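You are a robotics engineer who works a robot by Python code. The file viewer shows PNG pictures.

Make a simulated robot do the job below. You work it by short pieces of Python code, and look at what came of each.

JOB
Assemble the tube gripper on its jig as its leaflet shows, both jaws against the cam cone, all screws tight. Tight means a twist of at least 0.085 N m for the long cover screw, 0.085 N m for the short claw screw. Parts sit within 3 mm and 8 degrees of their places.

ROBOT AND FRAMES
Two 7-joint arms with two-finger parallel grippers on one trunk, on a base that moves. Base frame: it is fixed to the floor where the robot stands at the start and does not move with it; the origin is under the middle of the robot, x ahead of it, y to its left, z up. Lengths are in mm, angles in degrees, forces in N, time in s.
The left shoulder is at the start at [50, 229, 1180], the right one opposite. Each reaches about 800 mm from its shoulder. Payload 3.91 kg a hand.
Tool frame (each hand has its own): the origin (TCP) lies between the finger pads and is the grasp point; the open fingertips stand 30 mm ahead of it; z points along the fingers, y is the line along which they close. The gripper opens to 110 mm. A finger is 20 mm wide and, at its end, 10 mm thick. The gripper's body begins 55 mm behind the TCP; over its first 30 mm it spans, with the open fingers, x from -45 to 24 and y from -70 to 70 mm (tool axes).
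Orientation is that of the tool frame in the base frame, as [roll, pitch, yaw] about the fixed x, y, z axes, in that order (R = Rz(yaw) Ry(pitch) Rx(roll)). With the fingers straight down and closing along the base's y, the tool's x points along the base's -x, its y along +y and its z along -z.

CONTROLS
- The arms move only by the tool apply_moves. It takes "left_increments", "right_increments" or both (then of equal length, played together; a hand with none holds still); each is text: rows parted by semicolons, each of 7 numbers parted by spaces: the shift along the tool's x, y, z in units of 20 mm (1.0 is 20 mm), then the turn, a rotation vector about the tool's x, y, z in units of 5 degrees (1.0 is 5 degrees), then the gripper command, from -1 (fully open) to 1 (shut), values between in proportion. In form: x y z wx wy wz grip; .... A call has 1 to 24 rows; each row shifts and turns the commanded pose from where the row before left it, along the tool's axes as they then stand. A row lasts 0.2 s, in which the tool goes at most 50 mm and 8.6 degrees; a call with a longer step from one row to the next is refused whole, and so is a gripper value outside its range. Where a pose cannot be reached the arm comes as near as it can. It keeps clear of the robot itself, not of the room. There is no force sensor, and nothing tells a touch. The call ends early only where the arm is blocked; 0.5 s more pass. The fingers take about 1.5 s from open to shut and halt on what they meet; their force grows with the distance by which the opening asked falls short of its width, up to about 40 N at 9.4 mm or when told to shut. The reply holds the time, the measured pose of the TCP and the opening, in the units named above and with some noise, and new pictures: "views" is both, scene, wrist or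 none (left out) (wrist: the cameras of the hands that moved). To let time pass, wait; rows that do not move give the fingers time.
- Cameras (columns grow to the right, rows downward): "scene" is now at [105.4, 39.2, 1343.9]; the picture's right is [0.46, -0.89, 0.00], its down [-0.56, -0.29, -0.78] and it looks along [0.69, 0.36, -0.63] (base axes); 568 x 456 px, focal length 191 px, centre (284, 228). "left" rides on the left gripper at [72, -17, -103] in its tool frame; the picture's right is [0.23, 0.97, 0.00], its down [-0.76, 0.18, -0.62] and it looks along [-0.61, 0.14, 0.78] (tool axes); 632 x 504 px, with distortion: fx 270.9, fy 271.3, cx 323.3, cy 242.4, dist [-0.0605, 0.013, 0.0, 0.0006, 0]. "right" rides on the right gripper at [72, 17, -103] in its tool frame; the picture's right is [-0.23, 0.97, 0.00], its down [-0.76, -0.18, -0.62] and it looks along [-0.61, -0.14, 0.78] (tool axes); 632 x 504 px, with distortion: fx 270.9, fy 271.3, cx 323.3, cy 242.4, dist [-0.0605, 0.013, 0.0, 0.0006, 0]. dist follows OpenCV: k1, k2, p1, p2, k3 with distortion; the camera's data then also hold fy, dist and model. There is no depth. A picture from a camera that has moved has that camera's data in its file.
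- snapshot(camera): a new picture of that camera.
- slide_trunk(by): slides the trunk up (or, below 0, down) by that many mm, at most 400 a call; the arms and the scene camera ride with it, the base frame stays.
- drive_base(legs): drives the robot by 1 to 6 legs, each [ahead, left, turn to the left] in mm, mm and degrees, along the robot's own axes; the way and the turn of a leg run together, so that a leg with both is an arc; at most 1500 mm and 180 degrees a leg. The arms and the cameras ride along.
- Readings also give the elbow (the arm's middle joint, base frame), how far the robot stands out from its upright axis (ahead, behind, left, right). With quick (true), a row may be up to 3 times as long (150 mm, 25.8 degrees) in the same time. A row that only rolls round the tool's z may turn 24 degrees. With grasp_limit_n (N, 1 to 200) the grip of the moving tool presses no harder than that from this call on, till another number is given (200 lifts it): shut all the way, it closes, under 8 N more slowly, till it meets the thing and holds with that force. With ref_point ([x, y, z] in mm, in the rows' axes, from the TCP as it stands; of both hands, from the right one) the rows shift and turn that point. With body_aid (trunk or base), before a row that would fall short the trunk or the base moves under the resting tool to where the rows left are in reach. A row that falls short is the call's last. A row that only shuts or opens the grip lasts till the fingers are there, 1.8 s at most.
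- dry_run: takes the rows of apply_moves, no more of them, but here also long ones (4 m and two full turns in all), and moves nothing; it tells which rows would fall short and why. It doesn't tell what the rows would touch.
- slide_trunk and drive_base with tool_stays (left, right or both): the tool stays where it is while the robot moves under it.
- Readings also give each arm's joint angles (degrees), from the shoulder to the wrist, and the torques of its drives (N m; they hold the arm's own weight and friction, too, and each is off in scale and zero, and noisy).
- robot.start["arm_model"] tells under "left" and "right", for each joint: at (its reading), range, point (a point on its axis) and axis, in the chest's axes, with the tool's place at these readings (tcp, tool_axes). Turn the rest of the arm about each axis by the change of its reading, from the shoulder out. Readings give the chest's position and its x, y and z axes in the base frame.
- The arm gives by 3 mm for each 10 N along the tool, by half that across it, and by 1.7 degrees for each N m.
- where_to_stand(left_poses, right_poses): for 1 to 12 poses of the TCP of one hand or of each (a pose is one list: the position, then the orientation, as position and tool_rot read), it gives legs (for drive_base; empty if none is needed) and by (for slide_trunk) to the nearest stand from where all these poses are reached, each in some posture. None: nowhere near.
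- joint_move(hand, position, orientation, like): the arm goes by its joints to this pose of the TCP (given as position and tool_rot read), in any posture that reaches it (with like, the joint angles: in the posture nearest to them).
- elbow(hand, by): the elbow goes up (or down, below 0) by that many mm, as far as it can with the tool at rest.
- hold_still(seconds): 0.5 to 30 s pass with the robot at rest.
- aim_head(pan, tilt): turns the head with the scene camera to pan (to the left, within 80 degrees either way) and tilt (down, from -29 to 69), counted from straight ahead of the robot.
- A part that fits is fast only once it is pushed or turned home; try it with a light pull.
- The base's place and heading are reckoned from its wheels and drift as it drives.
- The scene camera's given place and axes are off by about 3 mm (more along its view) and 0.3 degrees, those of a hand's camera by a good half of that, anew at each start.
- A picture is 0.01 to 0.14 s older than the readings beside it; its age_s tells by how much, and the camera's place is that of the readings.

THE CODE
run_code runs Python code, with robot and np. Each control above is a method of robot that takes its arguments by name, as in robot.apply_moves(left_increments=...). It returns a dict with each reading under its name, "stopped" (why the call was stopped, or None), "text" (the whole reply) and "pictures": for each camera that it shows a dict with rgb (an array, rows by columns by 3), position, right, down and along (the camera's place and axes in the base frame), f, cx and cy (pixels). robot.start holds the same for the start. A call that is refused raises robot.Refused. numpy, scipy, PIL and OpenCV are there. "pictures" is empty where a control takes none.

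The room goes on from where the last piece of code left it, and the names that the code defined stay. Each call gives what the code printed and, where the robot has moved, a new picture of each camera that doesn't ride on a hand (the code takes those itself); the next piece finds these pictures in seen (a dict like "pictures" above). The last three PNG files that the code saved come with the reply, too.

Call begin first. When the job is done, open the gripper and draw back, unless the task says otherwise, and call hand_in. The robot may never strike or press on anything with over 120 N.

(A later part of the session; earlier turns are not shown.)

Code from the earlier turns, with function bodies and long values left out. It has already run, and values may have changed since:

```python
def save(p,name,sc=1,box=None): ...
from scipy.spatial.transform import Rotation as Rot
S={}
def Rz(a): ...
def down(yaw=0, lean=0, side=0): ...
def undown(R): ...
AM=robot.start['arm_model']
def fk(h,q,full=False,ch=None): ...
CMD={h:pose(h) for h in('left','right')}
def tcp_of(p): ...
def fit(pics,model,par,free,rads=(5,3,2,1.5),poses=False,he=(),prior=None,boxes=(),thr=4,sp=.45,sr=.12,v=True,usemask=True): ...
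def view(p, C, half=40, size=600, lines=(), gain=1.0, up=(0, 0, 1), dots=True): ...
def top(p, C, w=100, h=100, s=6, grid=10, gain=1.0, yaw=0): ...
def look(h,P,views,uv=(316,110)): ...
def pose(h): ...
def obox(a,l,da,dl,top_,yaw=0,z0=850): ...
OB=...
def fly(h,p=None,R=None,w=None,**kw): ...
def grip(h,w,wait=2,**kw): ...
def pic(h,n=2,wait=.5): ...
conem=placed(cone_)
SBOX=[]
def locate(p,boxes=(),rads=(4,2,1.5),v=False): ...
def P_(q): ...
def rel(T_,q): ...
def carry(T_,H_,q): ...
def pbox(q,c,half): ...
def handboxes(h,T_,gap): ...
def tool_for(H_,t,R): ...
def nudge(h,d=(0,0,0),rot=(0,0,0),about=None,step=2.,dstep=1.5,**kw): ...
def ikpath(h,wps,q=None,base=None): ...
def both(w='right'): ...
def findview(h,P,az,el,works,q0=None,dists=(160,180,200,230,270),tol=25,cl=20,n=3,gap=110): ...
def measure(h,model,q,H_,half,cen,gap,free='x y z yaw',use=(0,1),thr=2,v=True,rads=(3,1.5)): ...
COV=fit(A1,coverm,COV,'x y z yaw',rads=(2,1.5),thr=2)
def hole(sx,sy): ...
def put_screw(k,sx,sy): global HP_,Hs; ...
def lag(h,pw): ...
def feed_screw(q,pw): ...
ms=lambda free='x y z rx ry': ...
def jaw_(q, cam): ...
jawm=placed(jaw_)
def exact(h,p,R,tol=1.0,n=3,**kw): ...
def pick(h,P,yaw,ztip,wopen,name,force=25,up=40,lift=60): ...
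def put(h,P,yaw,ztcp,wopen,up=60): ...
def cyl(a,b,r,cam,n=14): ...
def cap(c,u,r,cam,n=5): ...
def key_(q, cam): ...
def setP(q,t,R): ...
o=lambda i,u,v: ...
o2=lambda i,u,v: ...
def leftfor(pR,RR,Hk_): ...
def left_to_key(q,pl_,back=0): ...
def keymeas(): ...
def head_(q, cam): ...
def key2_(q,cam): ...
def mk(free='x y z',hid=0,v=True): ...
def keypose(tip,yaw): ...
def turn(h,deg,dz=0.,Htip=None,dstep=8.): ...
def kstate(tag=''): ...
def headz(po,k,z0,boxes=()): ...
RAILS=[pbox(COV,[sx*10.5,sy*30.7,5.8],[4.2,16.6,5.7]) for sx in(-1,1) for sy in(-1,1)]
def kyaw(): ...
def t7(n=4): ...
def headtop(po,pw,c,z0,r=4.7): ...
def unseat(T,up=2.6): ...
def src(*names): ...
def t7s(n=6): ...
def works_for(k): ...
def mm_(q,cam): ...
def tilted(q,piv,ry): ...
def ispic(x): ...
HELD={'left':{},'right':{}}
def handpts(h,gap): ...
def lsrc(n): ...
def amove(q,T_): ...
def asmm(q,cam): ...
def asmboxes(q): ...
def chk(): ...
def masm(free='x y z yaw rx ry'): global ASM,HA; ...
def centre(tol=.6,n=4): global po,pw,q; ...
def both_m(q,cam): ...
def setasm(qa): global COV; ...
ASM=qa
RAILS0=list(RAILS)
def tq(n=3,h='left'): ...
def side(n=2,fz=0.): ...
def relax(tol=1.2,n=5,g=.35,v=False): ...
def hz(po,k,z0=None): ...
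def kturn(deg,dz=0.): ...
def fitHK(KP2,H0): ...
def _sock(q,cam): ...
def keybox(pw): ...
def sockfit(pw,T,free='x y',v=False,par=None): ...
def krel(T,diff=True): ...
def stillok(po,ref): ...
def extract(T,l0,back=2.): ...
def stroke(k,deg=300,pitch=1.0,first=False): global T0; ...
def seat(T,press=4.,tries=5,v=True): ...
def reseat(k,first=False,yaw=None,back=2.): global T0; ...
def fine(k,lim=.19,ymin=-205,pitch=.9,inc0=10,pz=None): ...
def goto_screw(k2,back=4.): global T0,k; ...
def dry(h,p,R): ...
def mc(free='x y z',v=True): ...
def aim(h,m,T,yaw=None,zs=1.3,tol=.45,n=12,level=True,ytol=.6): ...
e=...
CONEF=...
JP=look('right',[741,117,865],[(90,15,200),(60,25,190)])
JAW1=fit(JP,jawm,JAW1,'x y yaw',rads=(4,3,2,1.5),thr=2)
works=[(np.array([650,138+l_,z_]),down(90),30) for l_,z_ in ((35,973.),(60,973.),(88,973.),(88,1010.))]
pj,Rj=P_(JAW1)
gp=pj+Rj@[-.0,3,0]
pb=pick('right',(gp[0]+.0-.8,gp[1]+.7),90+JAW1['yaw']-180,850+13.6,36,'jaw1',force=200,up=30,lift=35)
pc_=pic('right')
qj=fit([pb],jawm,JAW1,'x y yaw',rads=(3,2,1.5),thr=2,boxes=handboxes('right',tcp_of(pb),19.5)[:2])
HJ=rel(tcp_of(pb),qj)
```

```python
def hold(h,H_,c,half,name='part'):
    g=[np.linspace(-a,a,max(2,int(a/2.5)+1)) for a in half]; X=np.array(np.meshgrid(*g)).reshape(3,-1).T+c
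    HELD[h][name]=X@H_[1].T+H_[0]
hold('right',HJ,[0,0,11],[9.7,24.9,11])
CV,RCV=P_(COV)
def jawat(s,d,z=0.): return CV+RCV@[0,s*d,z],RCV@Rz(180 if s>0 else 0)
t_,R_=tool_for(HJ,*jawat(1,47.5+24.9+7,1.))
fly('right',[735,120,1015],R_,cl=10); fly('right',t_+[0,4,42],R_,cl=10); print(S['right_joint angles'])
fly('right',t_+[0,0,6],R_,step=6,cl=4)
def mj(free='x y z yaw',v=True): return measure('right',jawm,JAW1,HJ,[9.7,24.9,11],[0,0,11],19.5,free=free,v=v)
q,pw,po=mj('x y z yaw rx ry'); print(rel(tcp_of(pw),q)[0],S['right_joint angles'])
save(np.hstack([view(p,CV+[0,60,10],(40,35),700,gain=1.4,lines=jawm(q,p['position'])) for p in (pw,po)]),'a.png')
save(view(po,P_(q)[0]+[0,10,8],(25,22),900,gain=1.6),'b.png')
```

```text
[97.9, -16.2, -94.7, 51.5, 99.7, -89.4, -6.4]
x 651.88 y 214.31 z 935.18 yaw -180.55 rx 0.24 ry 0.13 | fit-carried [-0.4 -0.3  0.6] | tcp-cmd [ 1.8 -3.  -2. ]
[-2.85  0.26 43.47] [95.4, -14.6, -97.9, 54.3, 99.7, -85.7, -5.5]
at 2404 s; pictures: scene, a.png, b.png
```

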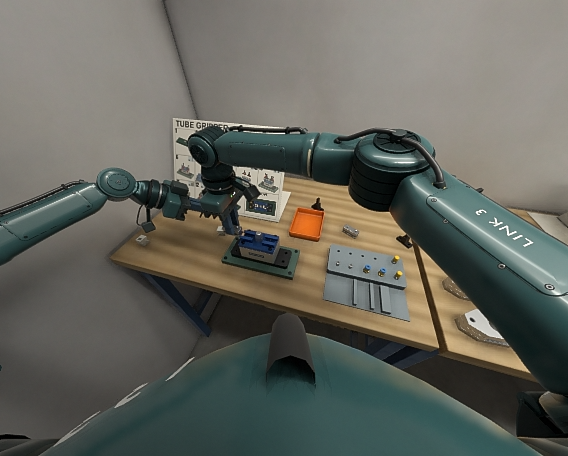

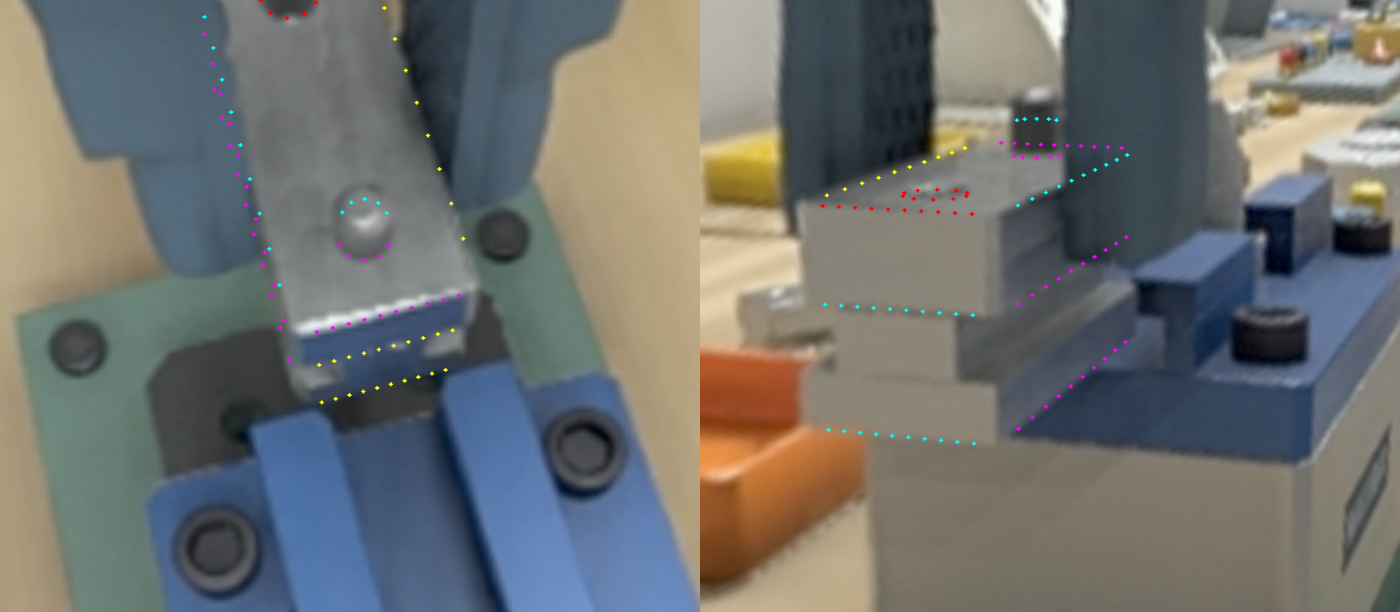

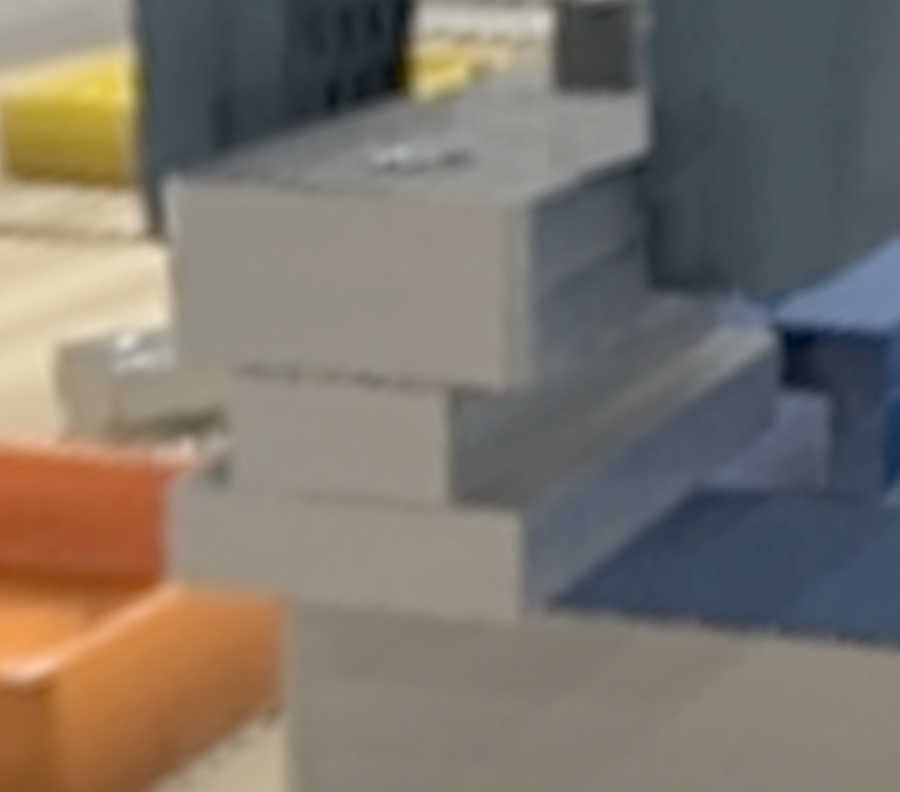

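```python
JAW1['dh']=6.8; HJ=rel(tcp_of(pw),q)
BASE={}
def zero(h): BASE[h]=tq(3,h)[0]
def force(h,pt,n=2):
    m=tq(n,h)[0]; p,R,pts,axs=fk(h,S[h+'_joint angles'],True); tip=p+R@pt
    J=np.array([np.cross(axs[j],(tip-pts[j])/1000) for j in (4,5)])
    return np.linalg.solve(J[:,:2],-(m[4:6]-BASE[h][4:6]))
def jerr(q,s):
    p,R=P_(q); tip=RCV.T@(p+R@[0,24.87,0]-CV); Rt=jawat(s,0)[1]
    return np.array([tip[0],s*tip[1]-47.5,tip[2]]),Rot.from_matrix(Rt@R.T).as_rotvec(degrees=True)
def jaim(s,z=.7,n=12,gapend=1.2):
    for i in range(n):
        q,pw,po=mj('x y z',False); e,rot=jerr(q,s); print('  ',e.round(2),rot.round(1),end=';')
        if abs(e[0])<.4 and abs(e[2]-z)<.4 and np.abs(rot).max()<.7 and e[1]<gapend+1 or i==n-1: break
        big=abs(e[0])>1.2 or abs(e[2]-z)>1.2
        adv=-np.clip(e[1]-(3 if big else gapend),-1.5,1. if e[1]<5 else e[1]-4)
        nudge('right',RCV@[-.65*e[0],s*adv,-(.9 if big else .65)*(e[2]-z)],.7*rot*(np.abs(rot)>.3),about=CMD['right'][0]+CMD['right'][1]@(HJ[0]+HJ[1]@[0,24.87,0]),step=1)
    print(); return q,pw,po
q,pw,po=jaim(1); zero('right'); l0=lag('right',pw)
save(np.hstack([view(p,CV+[0,47,8],(25,22),600,gain=1.5) for p in (pw,po)]),'a.png')
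```

```text
[1.36 3.52 5.84] [0.2 0.1 0.5];   [-0.69  4.56  1.38] [0.2 0.  0.5];   [-0.79  2.17  0.28] [ 0.2  0.  -0. ];   [0.55 2.64 0.24] [ 0.2  0.  -0.1];   [-0.16  1.42  0.88] [ 0.2  0.  -0.1];
at 2411 s; pictures: scene, a.png
```

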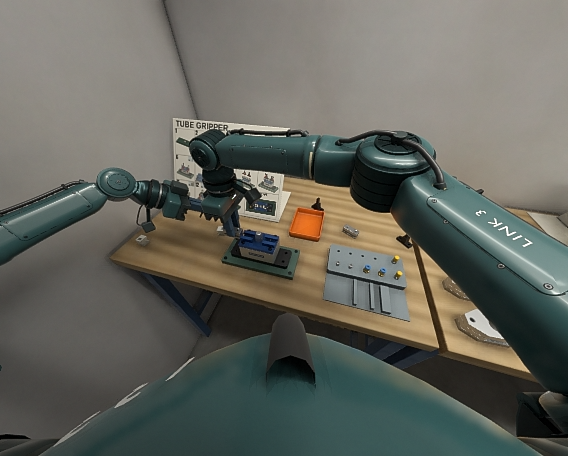

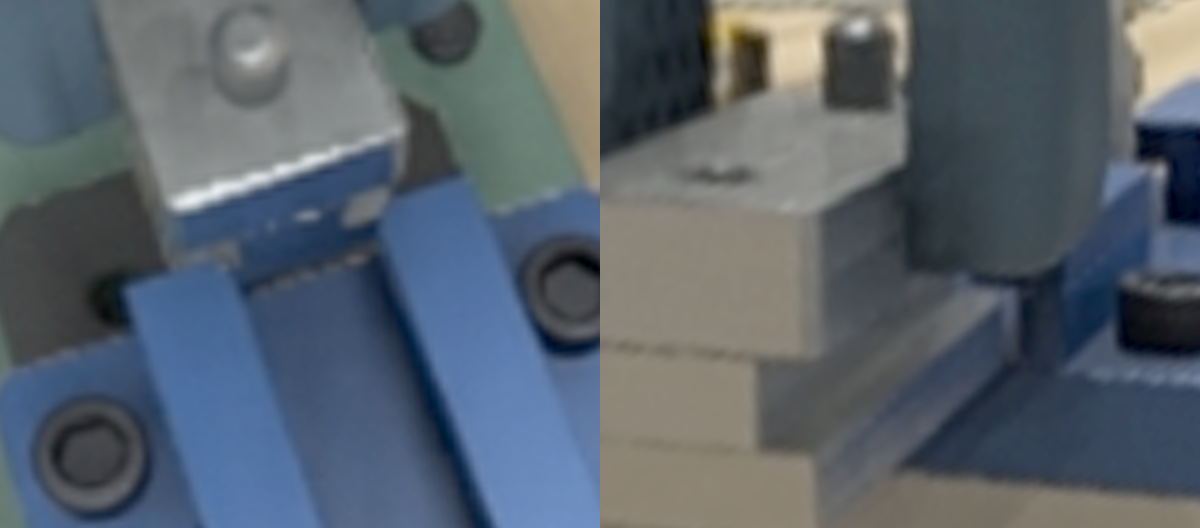

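```python
def jpush(s,steps,zt=.4,fmax=6.):
    for d in steps:
        q,pw,po=mj('x y z',False) if d==0 else (None,None,None)
        nudge('right',RCV@[0,-s*d,0],step=1); q,pw,po=mj('x y z',False); e,rot=jerr(q,s); F=force('right',HJ[0]+HJ[1]@[0,10,9]); dl=lag('right',pw)-l0
        print(e.round(2),rot.round(1),'F',F.round(1),'lag %.1f'%dl)
        if s*F[1]>fmax: return False,q,pw,po
        if e[1]<-2: nudge('right',[np.clip(.12*F[0]-.4*e[0],-.8,.8),0,np.clip(-.5*(e[2]-zt)+.3*dl*(abs(dl)>1.5),-.6,.6)])
    return True,q,pw,po
ok,q,pw,po=jpush(1,(1.5,1.5,1.5,2,3))
save(np.hstack([view(p,CV+[0,47,8],(25,22),600,gain=1.5) for p in (pw,po)]),'a.png')
```

```text
[-0.87  0.45  1.14] [ 0.2  0.1 -0.1] F [0.  0.5] lag 0.6
[ 0.13 -2.25  1.03] [ 0.3  0.1 -0.2] F [ 0.3 -0.3] lag -0.0
[ 0.28 -5.07  0.34] [ 0.1  0.1 -0.1] F [0.3 0. ] lag 0.2
[-2.22 -4.92  0.87] [ 0.1  0.1 -0. ] F [1.8 1.1] lag 1.1
[ 0.13 -8.41  0.41] [ 0.1  0.  -0.1] F [-0.2  0.5] lag 0.6
at 2421 s; pictures: scene, a.png
```

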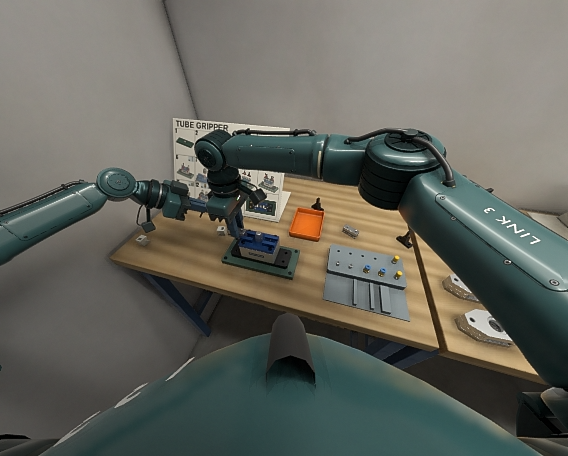

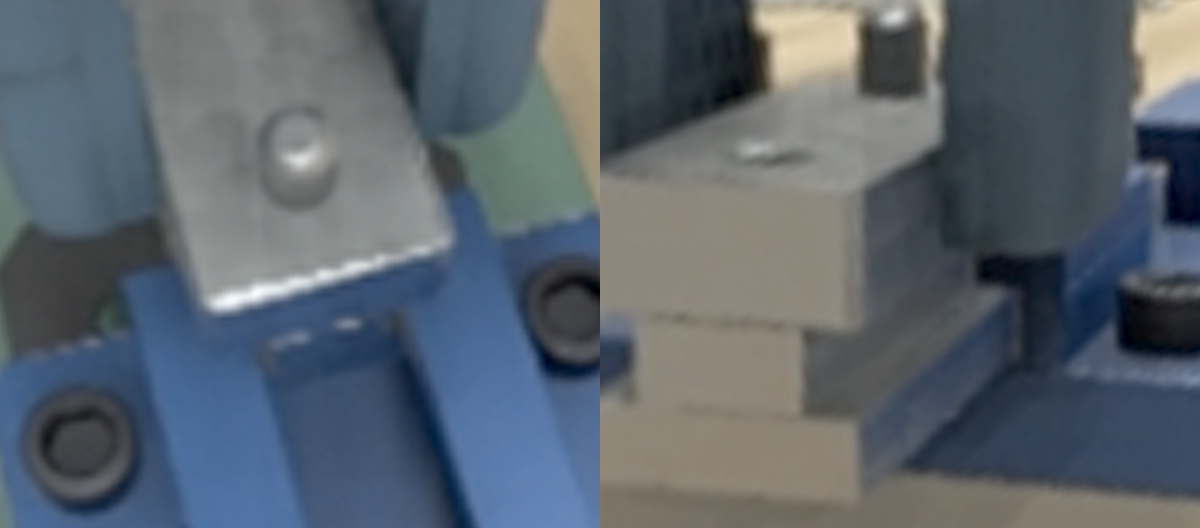

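```python
ok,q,pw,po=jpush(1,(4,5,5,6,5))
save(np.hstack([view(p,CV+[0,27,12],(35,30),600,gain=1.5) for p in (pw,po)]),'a.png')
```

```text
[  0.7  -13.56   0.39] [ 0.1 -0.  -0.1] F [-1.3  0.1] lag 0.5
[  0.42 -17.46   0.51] [ 0.2 -0.1 -0.2] F [-0.5 -0.2] lag 0.6
[  0.2  -22.44   0.36] [ 0.   0.2 -0.3] F [2.3 1. ] lag 0.5
[  0.91 -29.18   0.61] [ 0.1 -0.  -0.2] F [-0.6 -0.1] lag 0.7
[  0.09 -29.73   1.19] [-0.1  0.1 -0.2] F [1.8 0.8] lag 2.1
at 2435 s; pictures: scene, a.png
```

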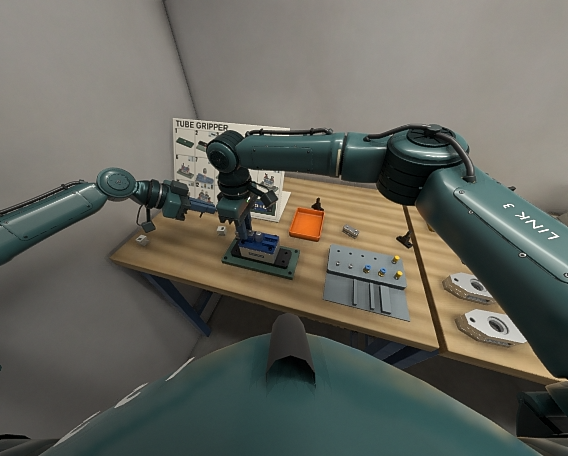

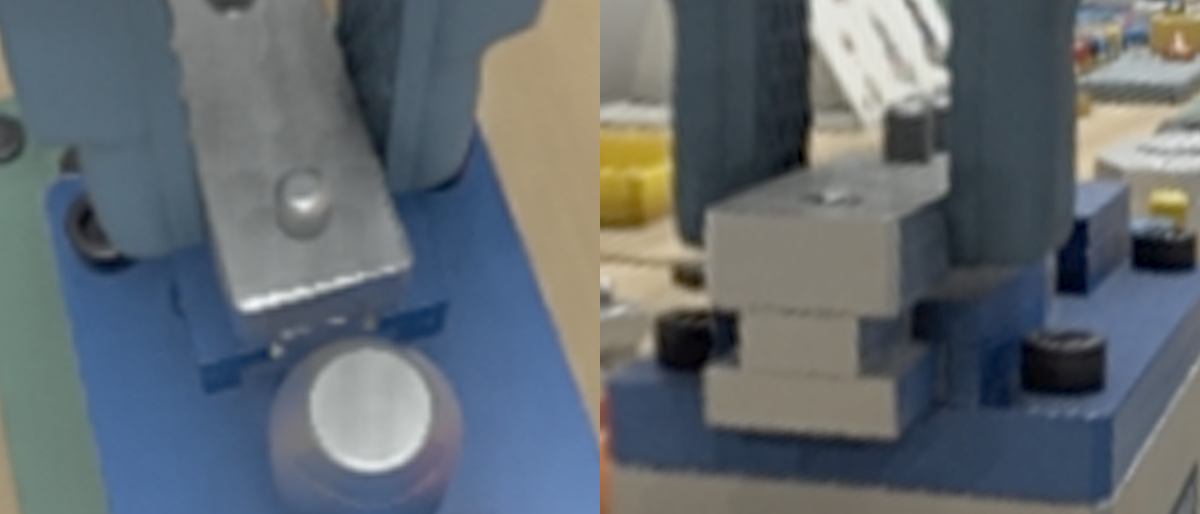

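```python
SBOX.append((np.array([650.2,138.4,945.]),np.eye(3),np.array([9.,9,12])))
for i in range(7):
    nudge('right',RCV@[0,-1.3,0],step=1); F=force('right',HJ[0]+HJ[1]@[0,10,9],3); print(F.round(1),(pose('right')[0]-CMD['right'][0]).round(1))
    if F[1]>4: break
q,pw,po=mj('x y z'); print(jerr(q,1))
save(np.hstack([view(p,CV+[0,20,12],(35,30),600,gain=1.5) for p in (pw,po)]),'a.png')
```

```text
[-1.   0.8] [-0.8  0.  -1.9]
[0.4 0. ] [-1.2 -1.3 -0.2]
[1.9 1.2] [-0.2 -1.7 -0.5]
[2.  2.7] [-1.3 -0.1 -1.3]
[2.5 4.6] [-1.3  1.1 -1.3]
x 649.93 y 172.50 z 930.23 yaw -179.82 rx -0.07 ry 0.01 | fit-carried [-0.1  0.1 -0.4] | tcp-cmd [ 0.8 -0.7 -1.7]
(array([ -0.15, -38.27,   0.65]), array([-0.07,  0.01, -0.28]))
at 2443 s; pictures: scene, a.png
```

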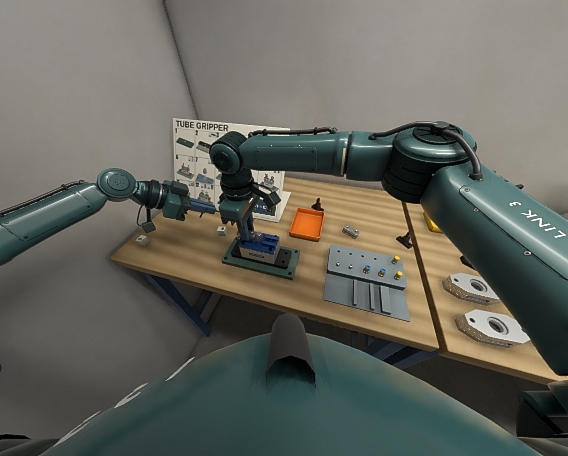

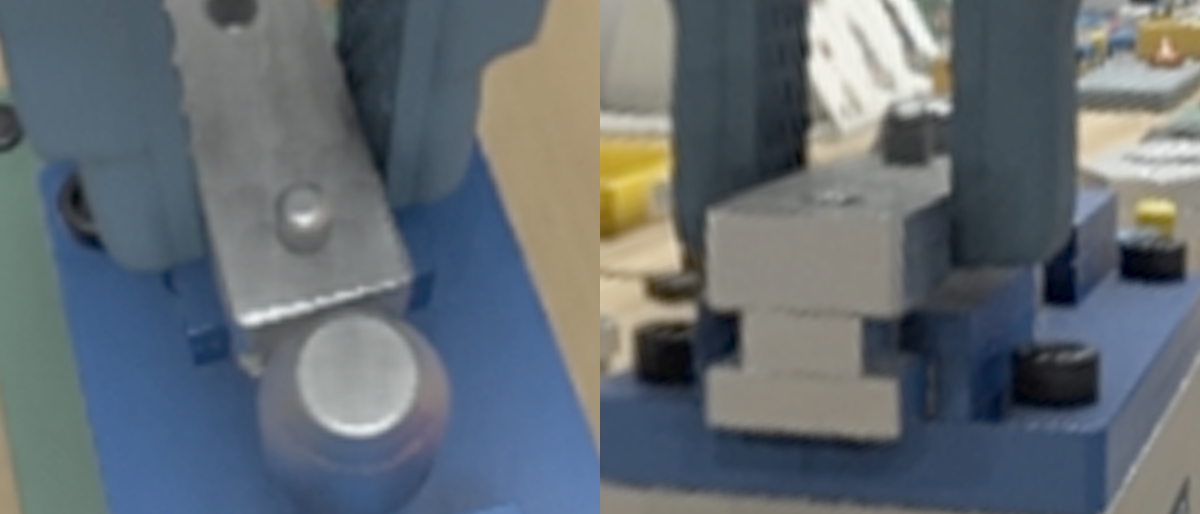

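```python
nudge('right',[.4,.8,0],step=1); print(force('right',HJ[0]+HJ[1]@[0,10,9],3))
grip('right',25); grip('right',34); HELD['right'].clear(); nudge('right',[0,0,45],step=5)
pw,po=both('right'); locate(pw); locate(po)
JL=fit([pw,po],jawm,setP(JAW1,*jawat(1,34.5)),'x y z yaw',rads=(3,2,1.5),thr=2,boxes=list(RAILS)+SBOX[-1:]); print(jerr(JL,1))
save(np.hstack([view(p,CV+[0,20,12],(45,35),600,gain=1.5,lines=jawm(JL,p['position'])) for p in (pw,po)]),'a.png')
OB['jawL']=obox(650,173,20,52,958)
fly('right',[720,20,1030],down(75,10),w=40,cl=12)
JP=look('right',[821,-111,865],[(60,15,200),(100,20,190),(10,20,190)])
JAW2=fit(JP,jawm,dict(JAW1,x=821.,y=-111.,z=850.,yaw=150.),'x y yaw',rads=(6,4,3,2,1.5),thr=2)
save(np.hstack([view(p,P_(JAW2)[0]+[0,0,12],(32,32),450,gain=1.2,lines=jawm(JAW2,p['position'])) for p in JP]),'b.png')
```

```text
[0.97 4.17]
x=650.02(0.09) y=172.42(0.13) z=929.82(0.07) yaw=180.50(0.38) | n [61, 89] med px [0.38 0.44]
(array([  0.09, -38.34,   0.28]), array([ 0. ,  0. , -0.6]))
x=818.92(0.06) y=-108.11(0.05) yaw=150.34(0.25) | n [80, 98, 99] med px [0.55 0.56 0.25]
at 2460 s; pictures: scene, a.png, b.png
```

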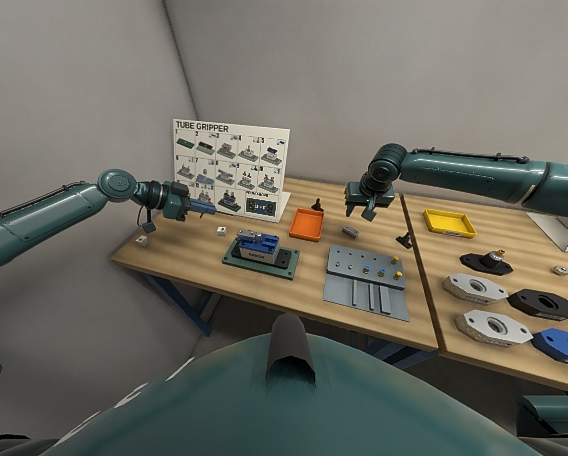

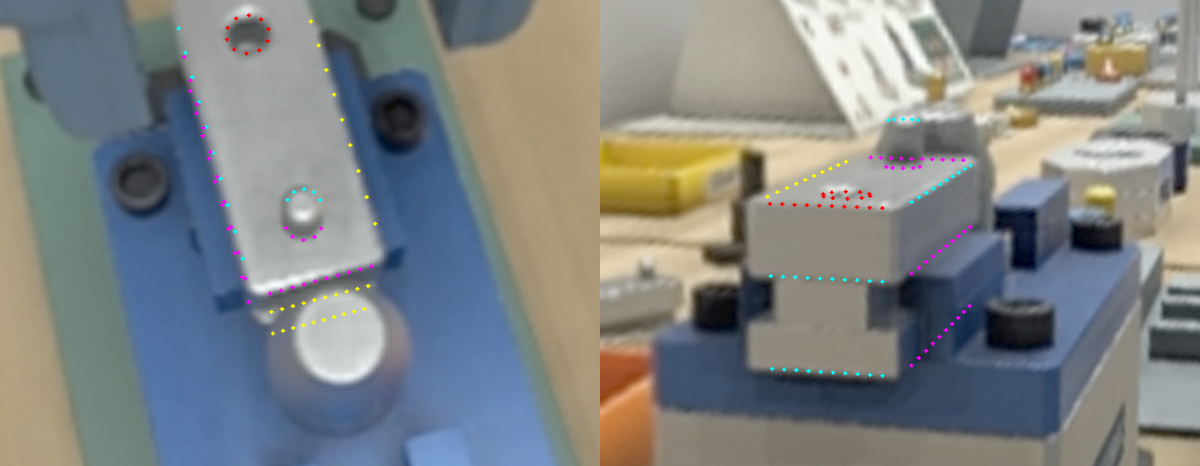

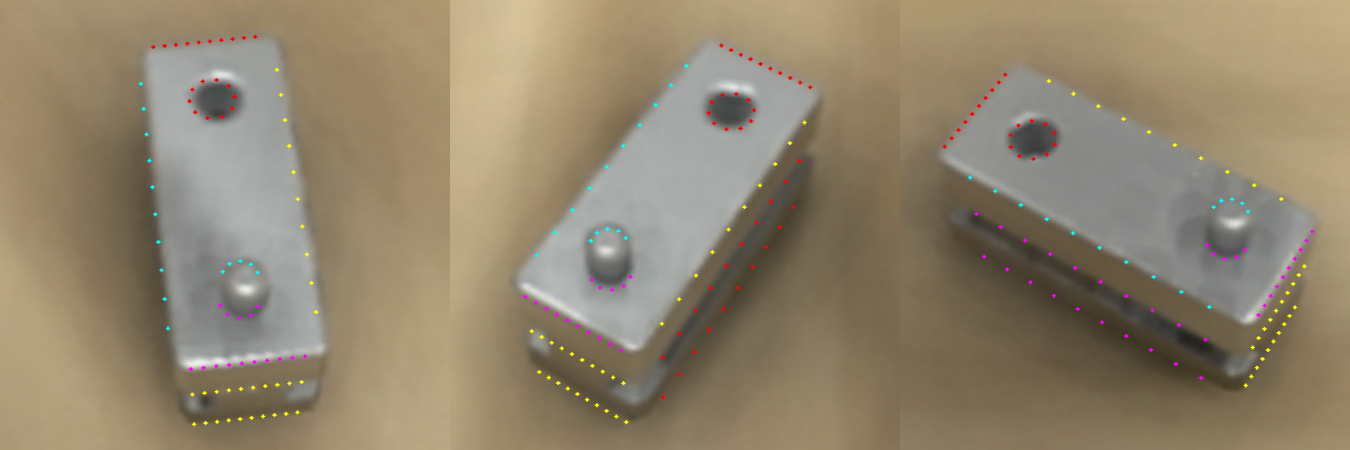

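```python
OB['jaw2']=obox(JAW2['x'],JAW2['y'],20,50,878,JAW2['yaw'])
pj=P_(JAW2)[0]
pb=pick('right',(pj[0]+.4,pj[1]),JAW2['yaw']-90,850+10,36,'jaw2',force=200,up=30,lift=12); del OB['jaw2']
qj=fit([pb],jawm,JAW2,'x y yaw',rads=(3,2,1.5),thr=2,boxes=handboxes('right',tcp_of(pb),19.5)[:2]); HJ=rel(tcp_of(pb),qj); print(HJ[0])
t_,R_=tool_for(HJ,[815,-105,862],Rz(75)); fly('right',t_,R_,cl=5,skip=('table',))
put('right',t_,undown(R_)[0],t_[2]-12,36,up=12)
nudge('right',[0,0,30],step=6)
fly('right',[815,-105,935],down(165,0),cl=10); print(S['right_joint angles'])
pw=pic('right'); JAW2=fit([pw],jawm,dict(JAW2,x=815.,y=-105.,yaw=75.),'x y yaw',rads=(4,3,2,1.5),thr=2)
save(view(pw,P_(JAW2)[0]+[0,0,12],(32,32),450,gain=1.2,lines=jawm(JAW2,pw['position'])),'a.png')
```

```text
gap 19.5 tcp [ 817.84 -107.38  889.01]
x=817.69(0.12) y=-107.64(0.09) yaw=150.58(0.42) | n [61] med px [0.13]
[ 0.2   0.03 39.01]
Traceback (most recent call last):
  File "code233", line 8, in <module>
    fly('right',[815,-105,935],down(165,0),cl=10); print(S['right_joint angles'])
    ~~~^^^^^^^^^^^^^^^^^^^^^^^^^^^^^^^^^^^^^^^^^^
  File "code51", line 59, in fly
    go(h,p,R,w,**kw); e,a=perr(h)
    ~~^^^^^^^^^^^^^^
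  File "code51", line 47, in go
    if 'every row is in reach' not in tx: raise Exception(tx)
                                          ^^^^^^^^^^^^^^^^^^^
Exception: right hand would fall short: row 6, 7, 8, 9 (row 6: joint 6, 7 at its end (1 is at the shoulder); short by 1.0 mm and 7.0 degrees; another posture of the arm reaches the last pose; with body_aid the robot looks for a place from which the rows are in reach)
at 2481 s; pictures: scene
```

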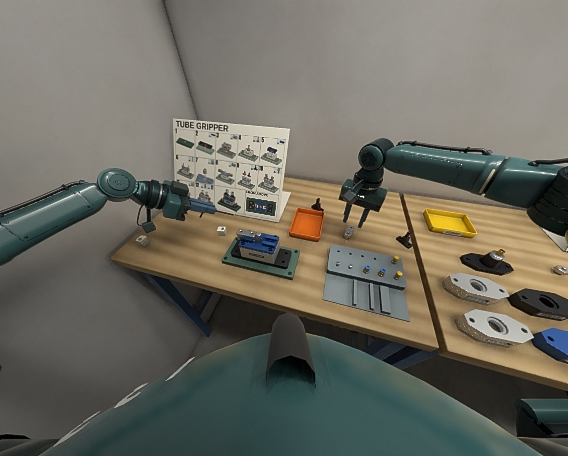

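```python
fly('right',[815,-105,935],down(75,0),cl=10); fly('right',[815,-105,935],down(165,0),cl=10); print(S['right_joint angles'])
pw=pic('right'); JAW2=fit([pw],jawm,dict(JAW2,x=815.,y=-105.,yaw=75.),'x y yaw',rads=(4,3,2,1.5),thr=2)
im=[view(pw,P_(JAW2)[0]+[0,0,12],(32,32),450,gain=1.2,lines=jawm(JAW2,pw['position']))]
OB['jaw2']=obox(JAW2['x'],JAW2['y'],20,50,878,JAW2['yaw']); pj,Rj=P_(JAW2); gp=pj+Rj@[0,-5,0]
pb=pick('right',(gp[0]+.4,gp[1]),JAW2['yaw']+90,850+13.9,36,'jaw2',force=200,up=25,lift=40); del OB['jaw2']
qj=fit([pb],jawm,JAW2,'x y yaw',rads=(3,2,1.5),thr=2,boxes=handboxes('right',tcp_of(pb),19.5)[:2]); HJ=rel(tcp_of(pb),qj); print(HJ[0])
pc_=pic('right'); im.append(view(pc_,P_(carry(tcp_of(pc_),HJ,JAW1))[0]+[0,0,12],(32,32),450,gain=1.3,lines=jawm(carry(tcp_of(pc_),HJ,JAW1),pc_['position'])))
save(np.hstack(im),'a.png')
works=[(np.array([650,138-l_,z_]),down(90),30) for l_,z_ in ((38,973.),(60,973.),(88,973.),(88,1010.))]
for az in (-30,-50): print(az); V=findview('left',[650,90,935],az,5,works,tol=20,n=3,gap=5,dists=(150,170,200,230,260),cl=22)
```

```text
[89.0, 36.2, -96.3, 77.9, 90.6, -83.1, -107.5]
x=813.61(0.07) y=-103.77(0.09) yaw=74.63(0.37) | n [100] med px [0.26]
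gap 19.6 tcp [ 818.14 -105.44  893.51]
x=813.31(0.07) y=-104.13(0.14) yaw=74.43(0.43) | n [60] med px [0.18]
[-4.99 -0.03 43.51]
-30
score 180 [546. 110. 997.] [-74.  76.] (500, 130) 200 az -40.0 el 5 [ 41.  61. -60. 124. 129. -35. -70.] body-other arm 22
score 190 [551. 128. 997.] [-84.  76.] (500, 130) 200 az -50 el 5 [ 43.  58. -58. 115. 136. -51. -77.] body-other arm 31
score 205 [523. 129. 999.] [-74.  76.] (500, 130) 230 az -40.0 el 5 [ 37.  68. -58. 127. 135. -36. -76.] upper-leftwall 30
-50
score 170 [551. 128. 997.] [-84.  76.] (500, 130) 200 az -50 el 5 [ 43.  58. -58. 115. 136. -51. -77.] body-other arm 31
score 180 [559. 144. 997.] [-94.  76.] (500, 130) 200 az -60.0 el 5 [ 47.  53. -58. 105. 139. -66. -82.] fing-other arm 27
score 180 [546. 110. 997.] [-74.  76.] (500, 130) 200 az -40.0 el 5 [ 41.  61. -60. 124. 129. -35. -70.] body-other arm 22
at 2497 s; pictures: scene, a.png
```

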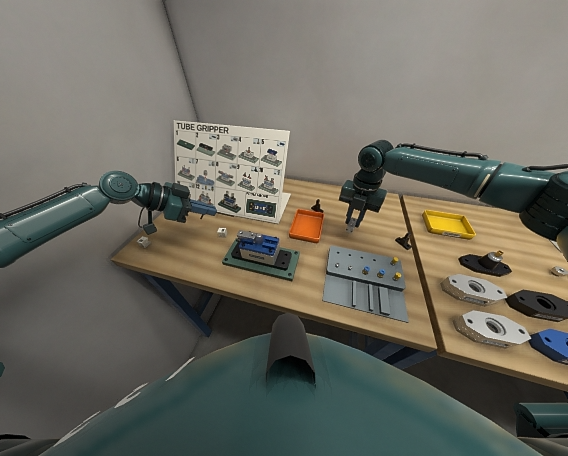

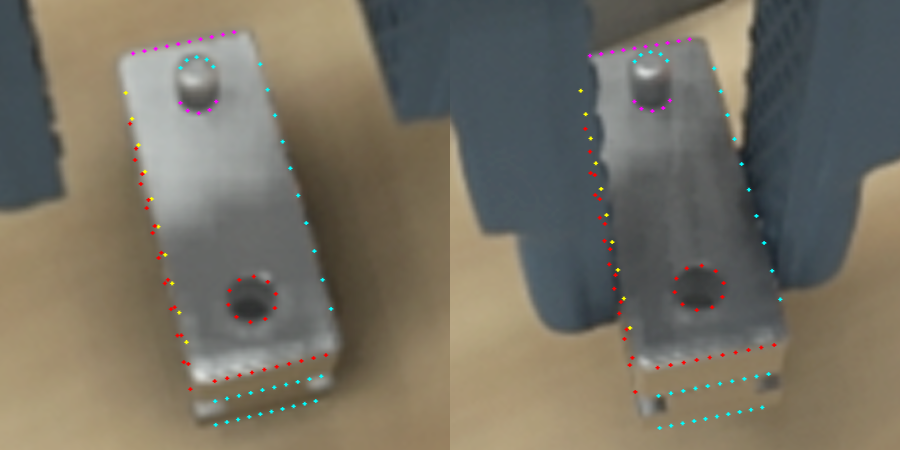

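```python
hold('right',HJ,[0,0,11],[9.7,24.9,11])
for p_,x_ in (([640,270,1020],(-65,62)),([565,200,1015],(-84,74)),([551,135,997],(-84,76))):
    fly('left',p_,down(*x_),cl=15); print(S['left_joint angles'])
t_,R_=tool_for(HJ,*jawat(-1,47.5+24.9+7,1.))
fly('right',[790,-70,1010],down(100),cl=10); fly('right',t_+[10,-10,35],R_,cl=10); print(S['right_joint angles'])
fly('right',t_+[0,0,4],R_,step=6,cl=4)
SBOX.append(pbox(JL,[0,0,11],[9.5,24.5,10.5]))
q,pw,po=mj('x y z yaw rx ry'); print(rel(tcp_of(pw),q)[0],jerr(q,-1))
save(np.hstack([view(p,CV+[0,-60,10],(40,35),700,gain=1.4,lines=jawm(q,p['position'])) for p in (pw,po)]),'a.png'); save(po,'b.png')
```

```text
[56.0, 63.4, -55.8, 99.8, 128.1, -57.9, -62.8]
[44.9, 63.1, -52.1, 107.8, 142.0, -63.3, -79.4]
[43.0, 59.1, -56.6, 115.5, 136.9, -52.1, -76.2]
[96.4, 19.4, -92.0, 95.9, 96.0, -89.5, 2.0]
x 650.24 y 59.33 z 936.15 yaw -0.23 rx -0.33 ry -0.42 | fit-carried [-0.3 -0.2 -0. ] | tcp-cmd [0.4 0.4 1.6]
[-4.82  0.31 43.53] (array([0.3 , 6.7 , 6.46]), array([0.33, 0.42, 0.14]))
at 2512 s; pictures: scene, a.png, b.png
```

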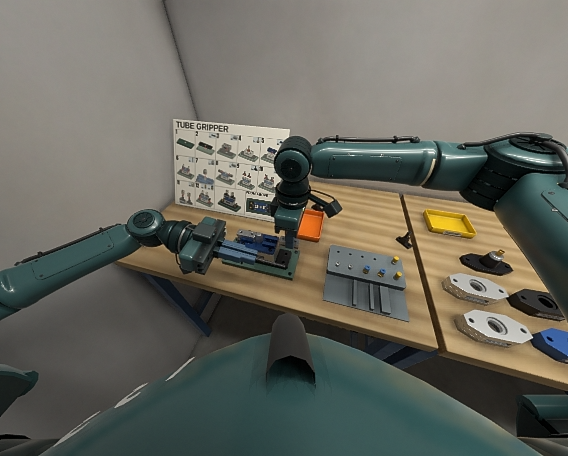

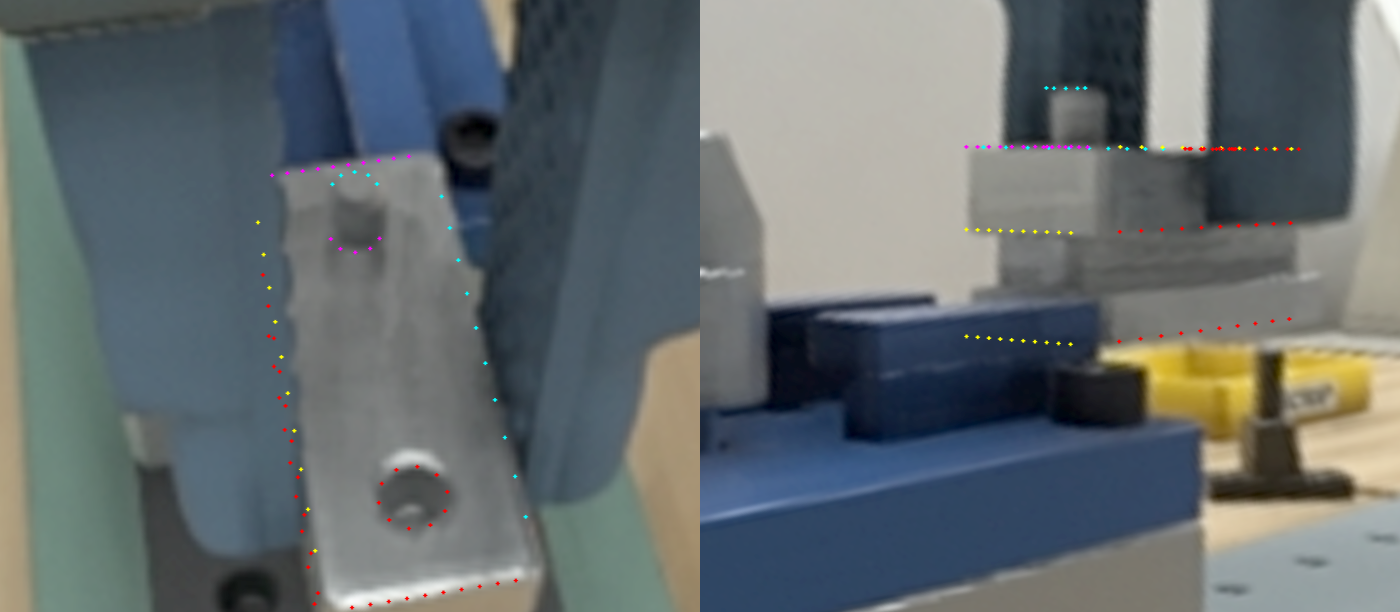

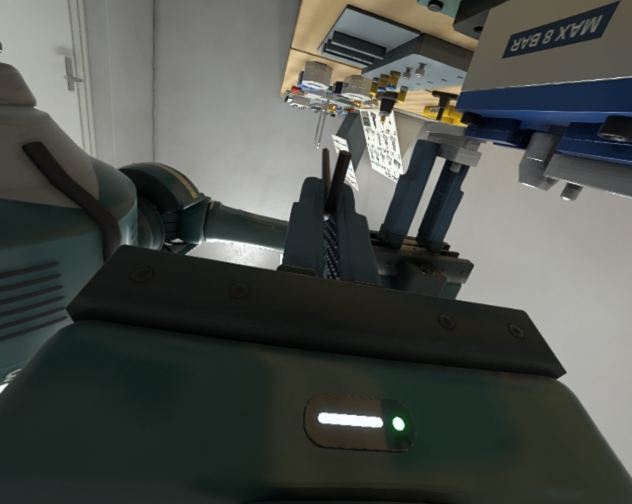

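```python
HJ=rel(tcp_of(pw),q)
q,pw,po=jaim(-1); zero('right'); l0=lag('right',pw)
ok,q,pw,po=jpush(-1,(1.5,1.5,1.5,2,3))
save(np.hstack([view(p,CV+[0,-47,8],(30,25),600,gain=1.5,lines=jawm(q,p['position'])) for p in (pw,po)]),'a.png')
```

```text
[0.12 6.62 6.35] [0.3 0.4 0.1];   [0.08 2.07 1.  ] [-0.1  0.3  0.1];
[1.11 4.14 1.27] [0.1 0.3 0.1] F [-0.1 -0. ] lag -0.5
[ 1.16 -0.09  1.63] [-0.1  0.3  0.1] F [0.1 0.1] lag 0.5
[ 0.36 -1.09  2.02] [-0.1  0.4  0.2] F [-0.1 -0.1] lag 1.3
[ 0.19 -3.5   1.26] [-0.1  0.3  0.2] F [-0.1 -0.2] lag 0.5
[-0.7  -7.04  1.11] [-0.1  0.2  0. ] F [-2.4 -0.3] lag 0.1
at 2525 s; pictures: scene, a.png
```

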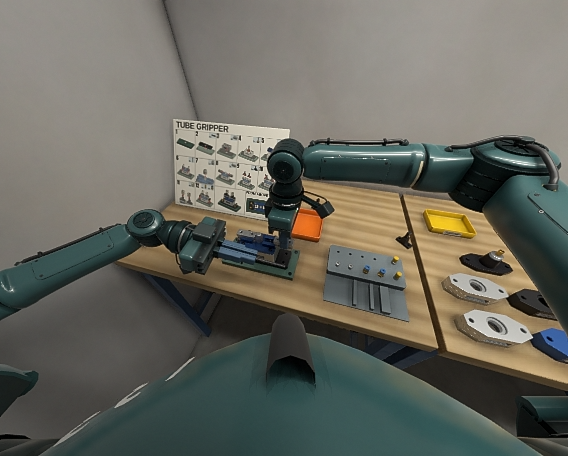

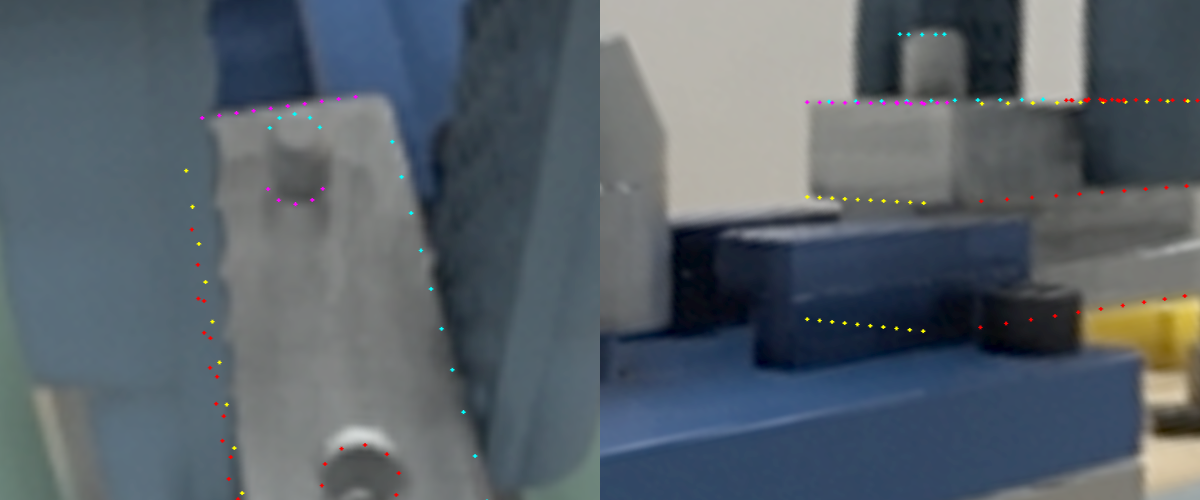

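```python
nudge('right',[-.4,0,-.3])
for d in (4,5,5,5,4,3,1.5,1.3,1.3,1.3,1.3,1.3,1.3):
    nudge('right',RCV@[0,d,0],step=1); F=force('right',HJ[0]+HJ[1]@[0,10,9],3); s_=''
    if d>2: q,pw,po=mj('z',False); e,rot=jerr(q,-1); s_=str(e.round(1))
    print(F.round(1),(pose('right')[0]-CMD['right'][0]).round(1),s_)
    if F[1]<-4: break
    if abs(F[0])>1.5 or d>2 and e[2]>1.1: nudge('right',[np.clip(.18*F[0],-.8,.8),0,-.3*(d>2 and e[2]>1.1)])
q,pw,po=mj('x y z'); print(jerr(q,-1))
save(np.hstack([view(p,CV+[0,-15,12],(45,35),700,gain=1.5) for p in (pw,po)]),'a.png')
```

```text
[ 0.2 -0.3] [-2.1 -0.8  0.8] [-0.5 -7.3 -0.8]
[-0.1 -0. ] [-2.2  0.6  1.6] [ -0.5 -13.6  -0.4]
[-1.2 -1.6] [ 0.2 -0.4  0.7] [ -0.1 -18.   -0.4]
[-2.2 -0.9] [-1.8  0.9  0.4] [ -0.8 -24.2   0.9]
[-1.  -0.6] [-0.2  2.   1.9] [ -0.3 -28.7   1.1]
[-2. -1.] [-0.8  0.4  1.8] [ -0.2 -29.8  -0.3]
[-2.4 -1.1] [0.6 0.2 1.6] 
[ 0.3 -0.3] [0.3 0.9 0.9] 
[-0.  -0.5] [-1.1  1.1  0.6] 
[-0.6 -0.5] [-0.1  0.2 -0.4] 
[ 0.3 -0.4] [-0.7  0.7  2.3] 
[ 0.2 -1.8] [0.4 0.9 1.6] 
[-1.  -2.7] [1.2 0.6 0.8] 
x 650.25 y 105.44 z 929.55 yaw -0.13 rx -0.26 ry -0.23 | fit-carried [ 0.4 -0.   0.4] | tcp-cmd [ 1.6 -0.7  0.9]
(array([  0.18, -39.41,  -0.11]), array([0.26, 0.23, 0.03]))
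at 2553 s; pictures: scene, a.png
```

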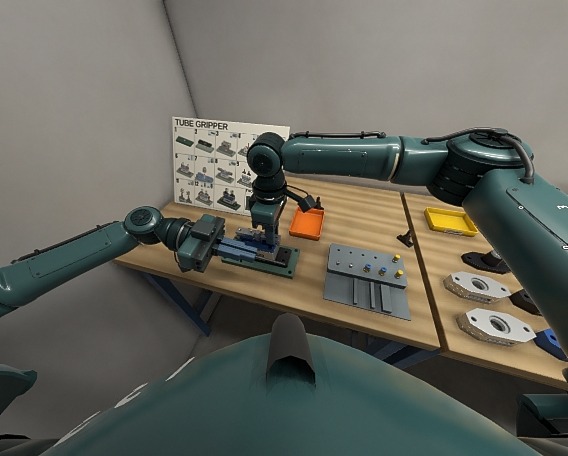

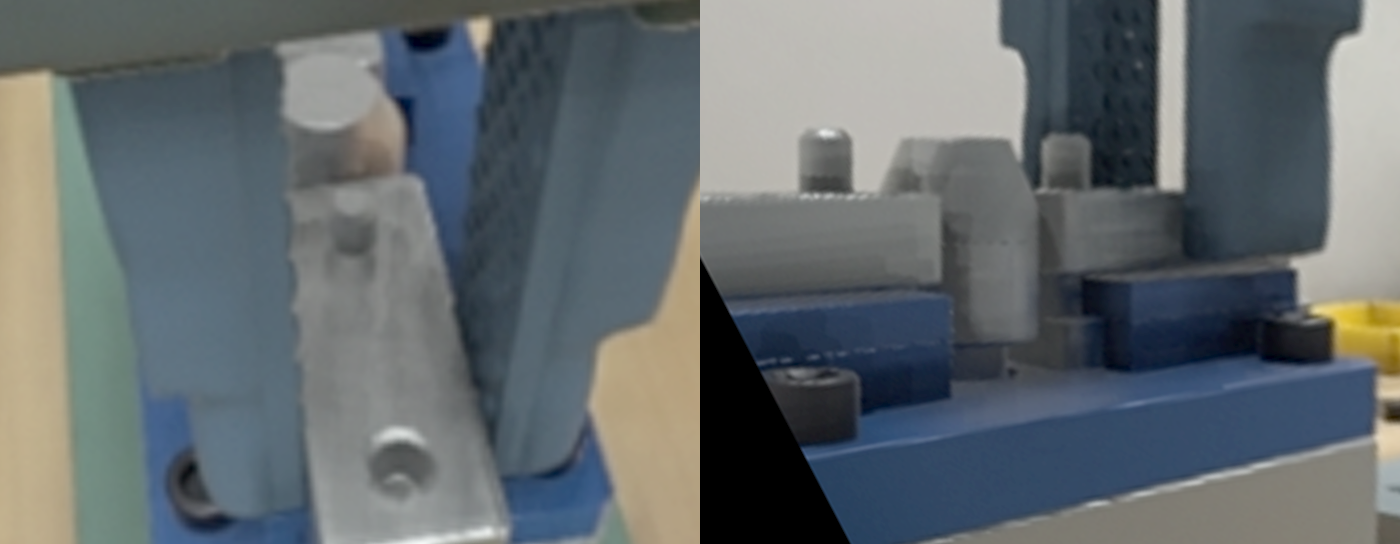

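```python
nudge('right',[0,-.6,0],step=1)
grip('right',25); grip('right',34); HELD['right'].clear(); nudge('right',[0,0,45],step=5)
OB['jawR']=obox(650,103,20,52,958)
AP=[pic('right'),pic('left')]
AP+=look('right',[650,138,940],[(70,15,215),(20,10,215)])
SB=SBOX[:3]
JR=setP(JAW1,*jawat(-1,34.5)); SBOX[:]=SB+[pbox(J_,[0,0,11],[9.5,24.5,10.5]) for J_ in (JL,JR)]
qa=fit(AP,both_m,ASM,'x y yaw',rads=(3,2,1.5),poses=True,thr=2,boxes=SBOX,sp=.9)
ex=SBOX[2:]; ASM=qa; setasm(qa); SBOX+=ex; RAILS[:]=[amove(ASM,b)+(b[2],) for b in RAILS0]; CV,RCV=P_(COV); print(CV)
JL=fit(AP,jawm,JL,'x y z yaw',rads=(3,2,1.5),thr=2,boxes=list(RAILS)+SBOX[2:3]); JR=fit(AP,jawm,JR,'x y z yaw',rads=(3,2,1.5),thr=2,boxes=list(RAILS)+SBOX[2:3])
CONEF=fit(AP,conem,CONEF,'x y z',rads=(2,1.5),thr=2,boxes=list(RAILS)+SBOX[3:]); print(jerr(JL,1),jerr(JR,-1))
save(np.hstack([view(p,CV+[0,0,12],(65,50),750,gain=1.4,lines=jawm(JL,p['position'])+jawm(JR,p['position'])) for p in AP[2:]]),'a.png')
```

```text
x=650.38(0.09) y=137.98(0.09) yaw=-0.40(0.07) | n [225, 108, 228, 326] med px [0.38 0.36 0.27 0.23]
[649.95 138.6  929.55]
x=649.70(0.07) y=174.49(0.09) z=930.36(0.07) yaw=179.57(0.29) | n [29, 37, 36, 84] med px [0.38 0.5  0.23 0.29]
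x=649.88(0.06) y=103.78(0.05) z=929.86(0.06) yaw=-0.14(0.21) | n [92, 62, 85, 72] med px [0.42 0.3  0.24 0.25]
x=649.93(0.09) y=138.84(0.10) z=934.56(0.09) | n [19, 19, 20, 23] med px [0.34 0.16 0.27 0.15]
(array([ -0.5 , -36.48,   0.82]), array([0.  , 0.  , 0.13])) (array([  0.04, -37.55,   0.31]), array([ 0.  ,  0.  , -0.16]))
at 2565 s; pictures: scene, a.png
```

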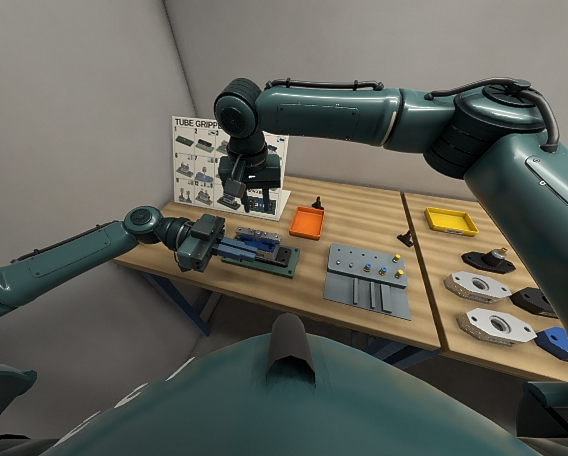

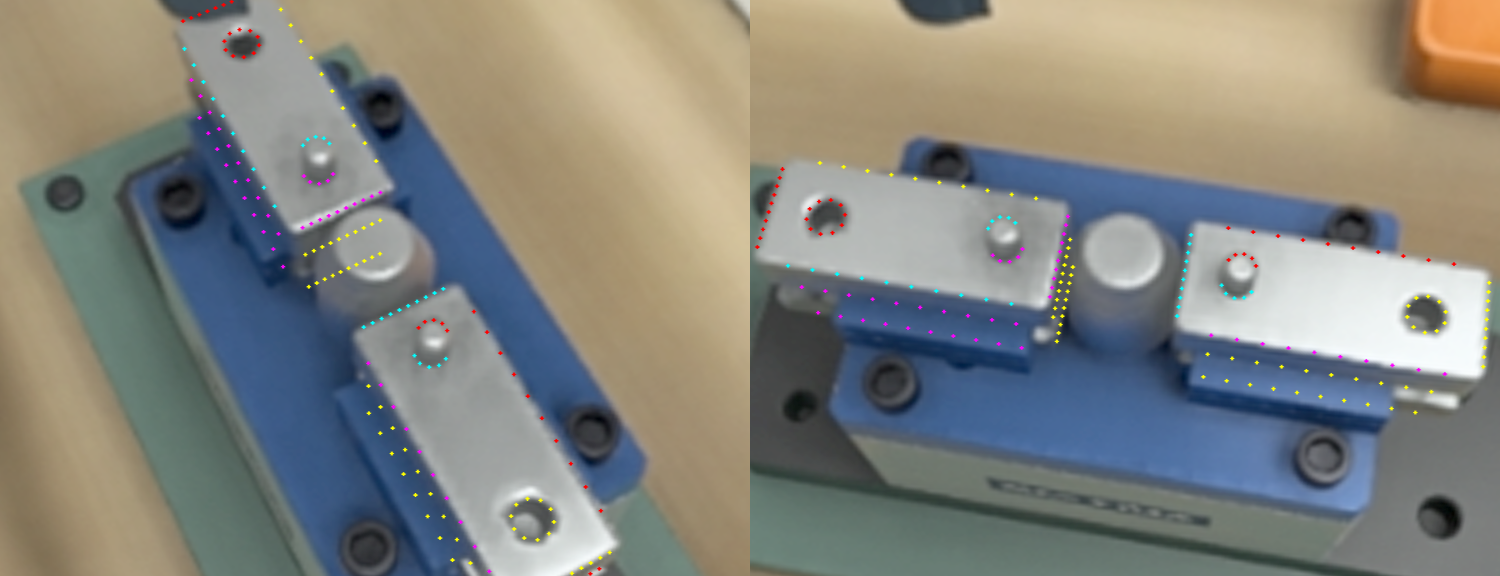

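```python
SBOX[3:]=[pbox(J_,[0,0,11],[9.5,24.5,10.5]) for J_ in (JL,JR)]
fly('right',[720,0,1030],down(30,10),w=40,cl=12)
CP1=look('right',[826,-277,870],[(20,15,230),(-30,25,200),(70,25,200)])
save(np.hstack([view(p,[826,-277,870],(45,45),450,gain=1.8) for p in CP1]),'a.png')
save(top(CP1[0],[826,-277,857],50) if False else CP1[0],'b.png')
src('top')
```

```text
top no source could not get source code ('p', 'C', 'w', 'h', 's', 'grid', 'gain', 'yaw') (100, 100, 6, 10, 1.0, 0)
at 2578 s; pictures: scene, a.png, b.png
```

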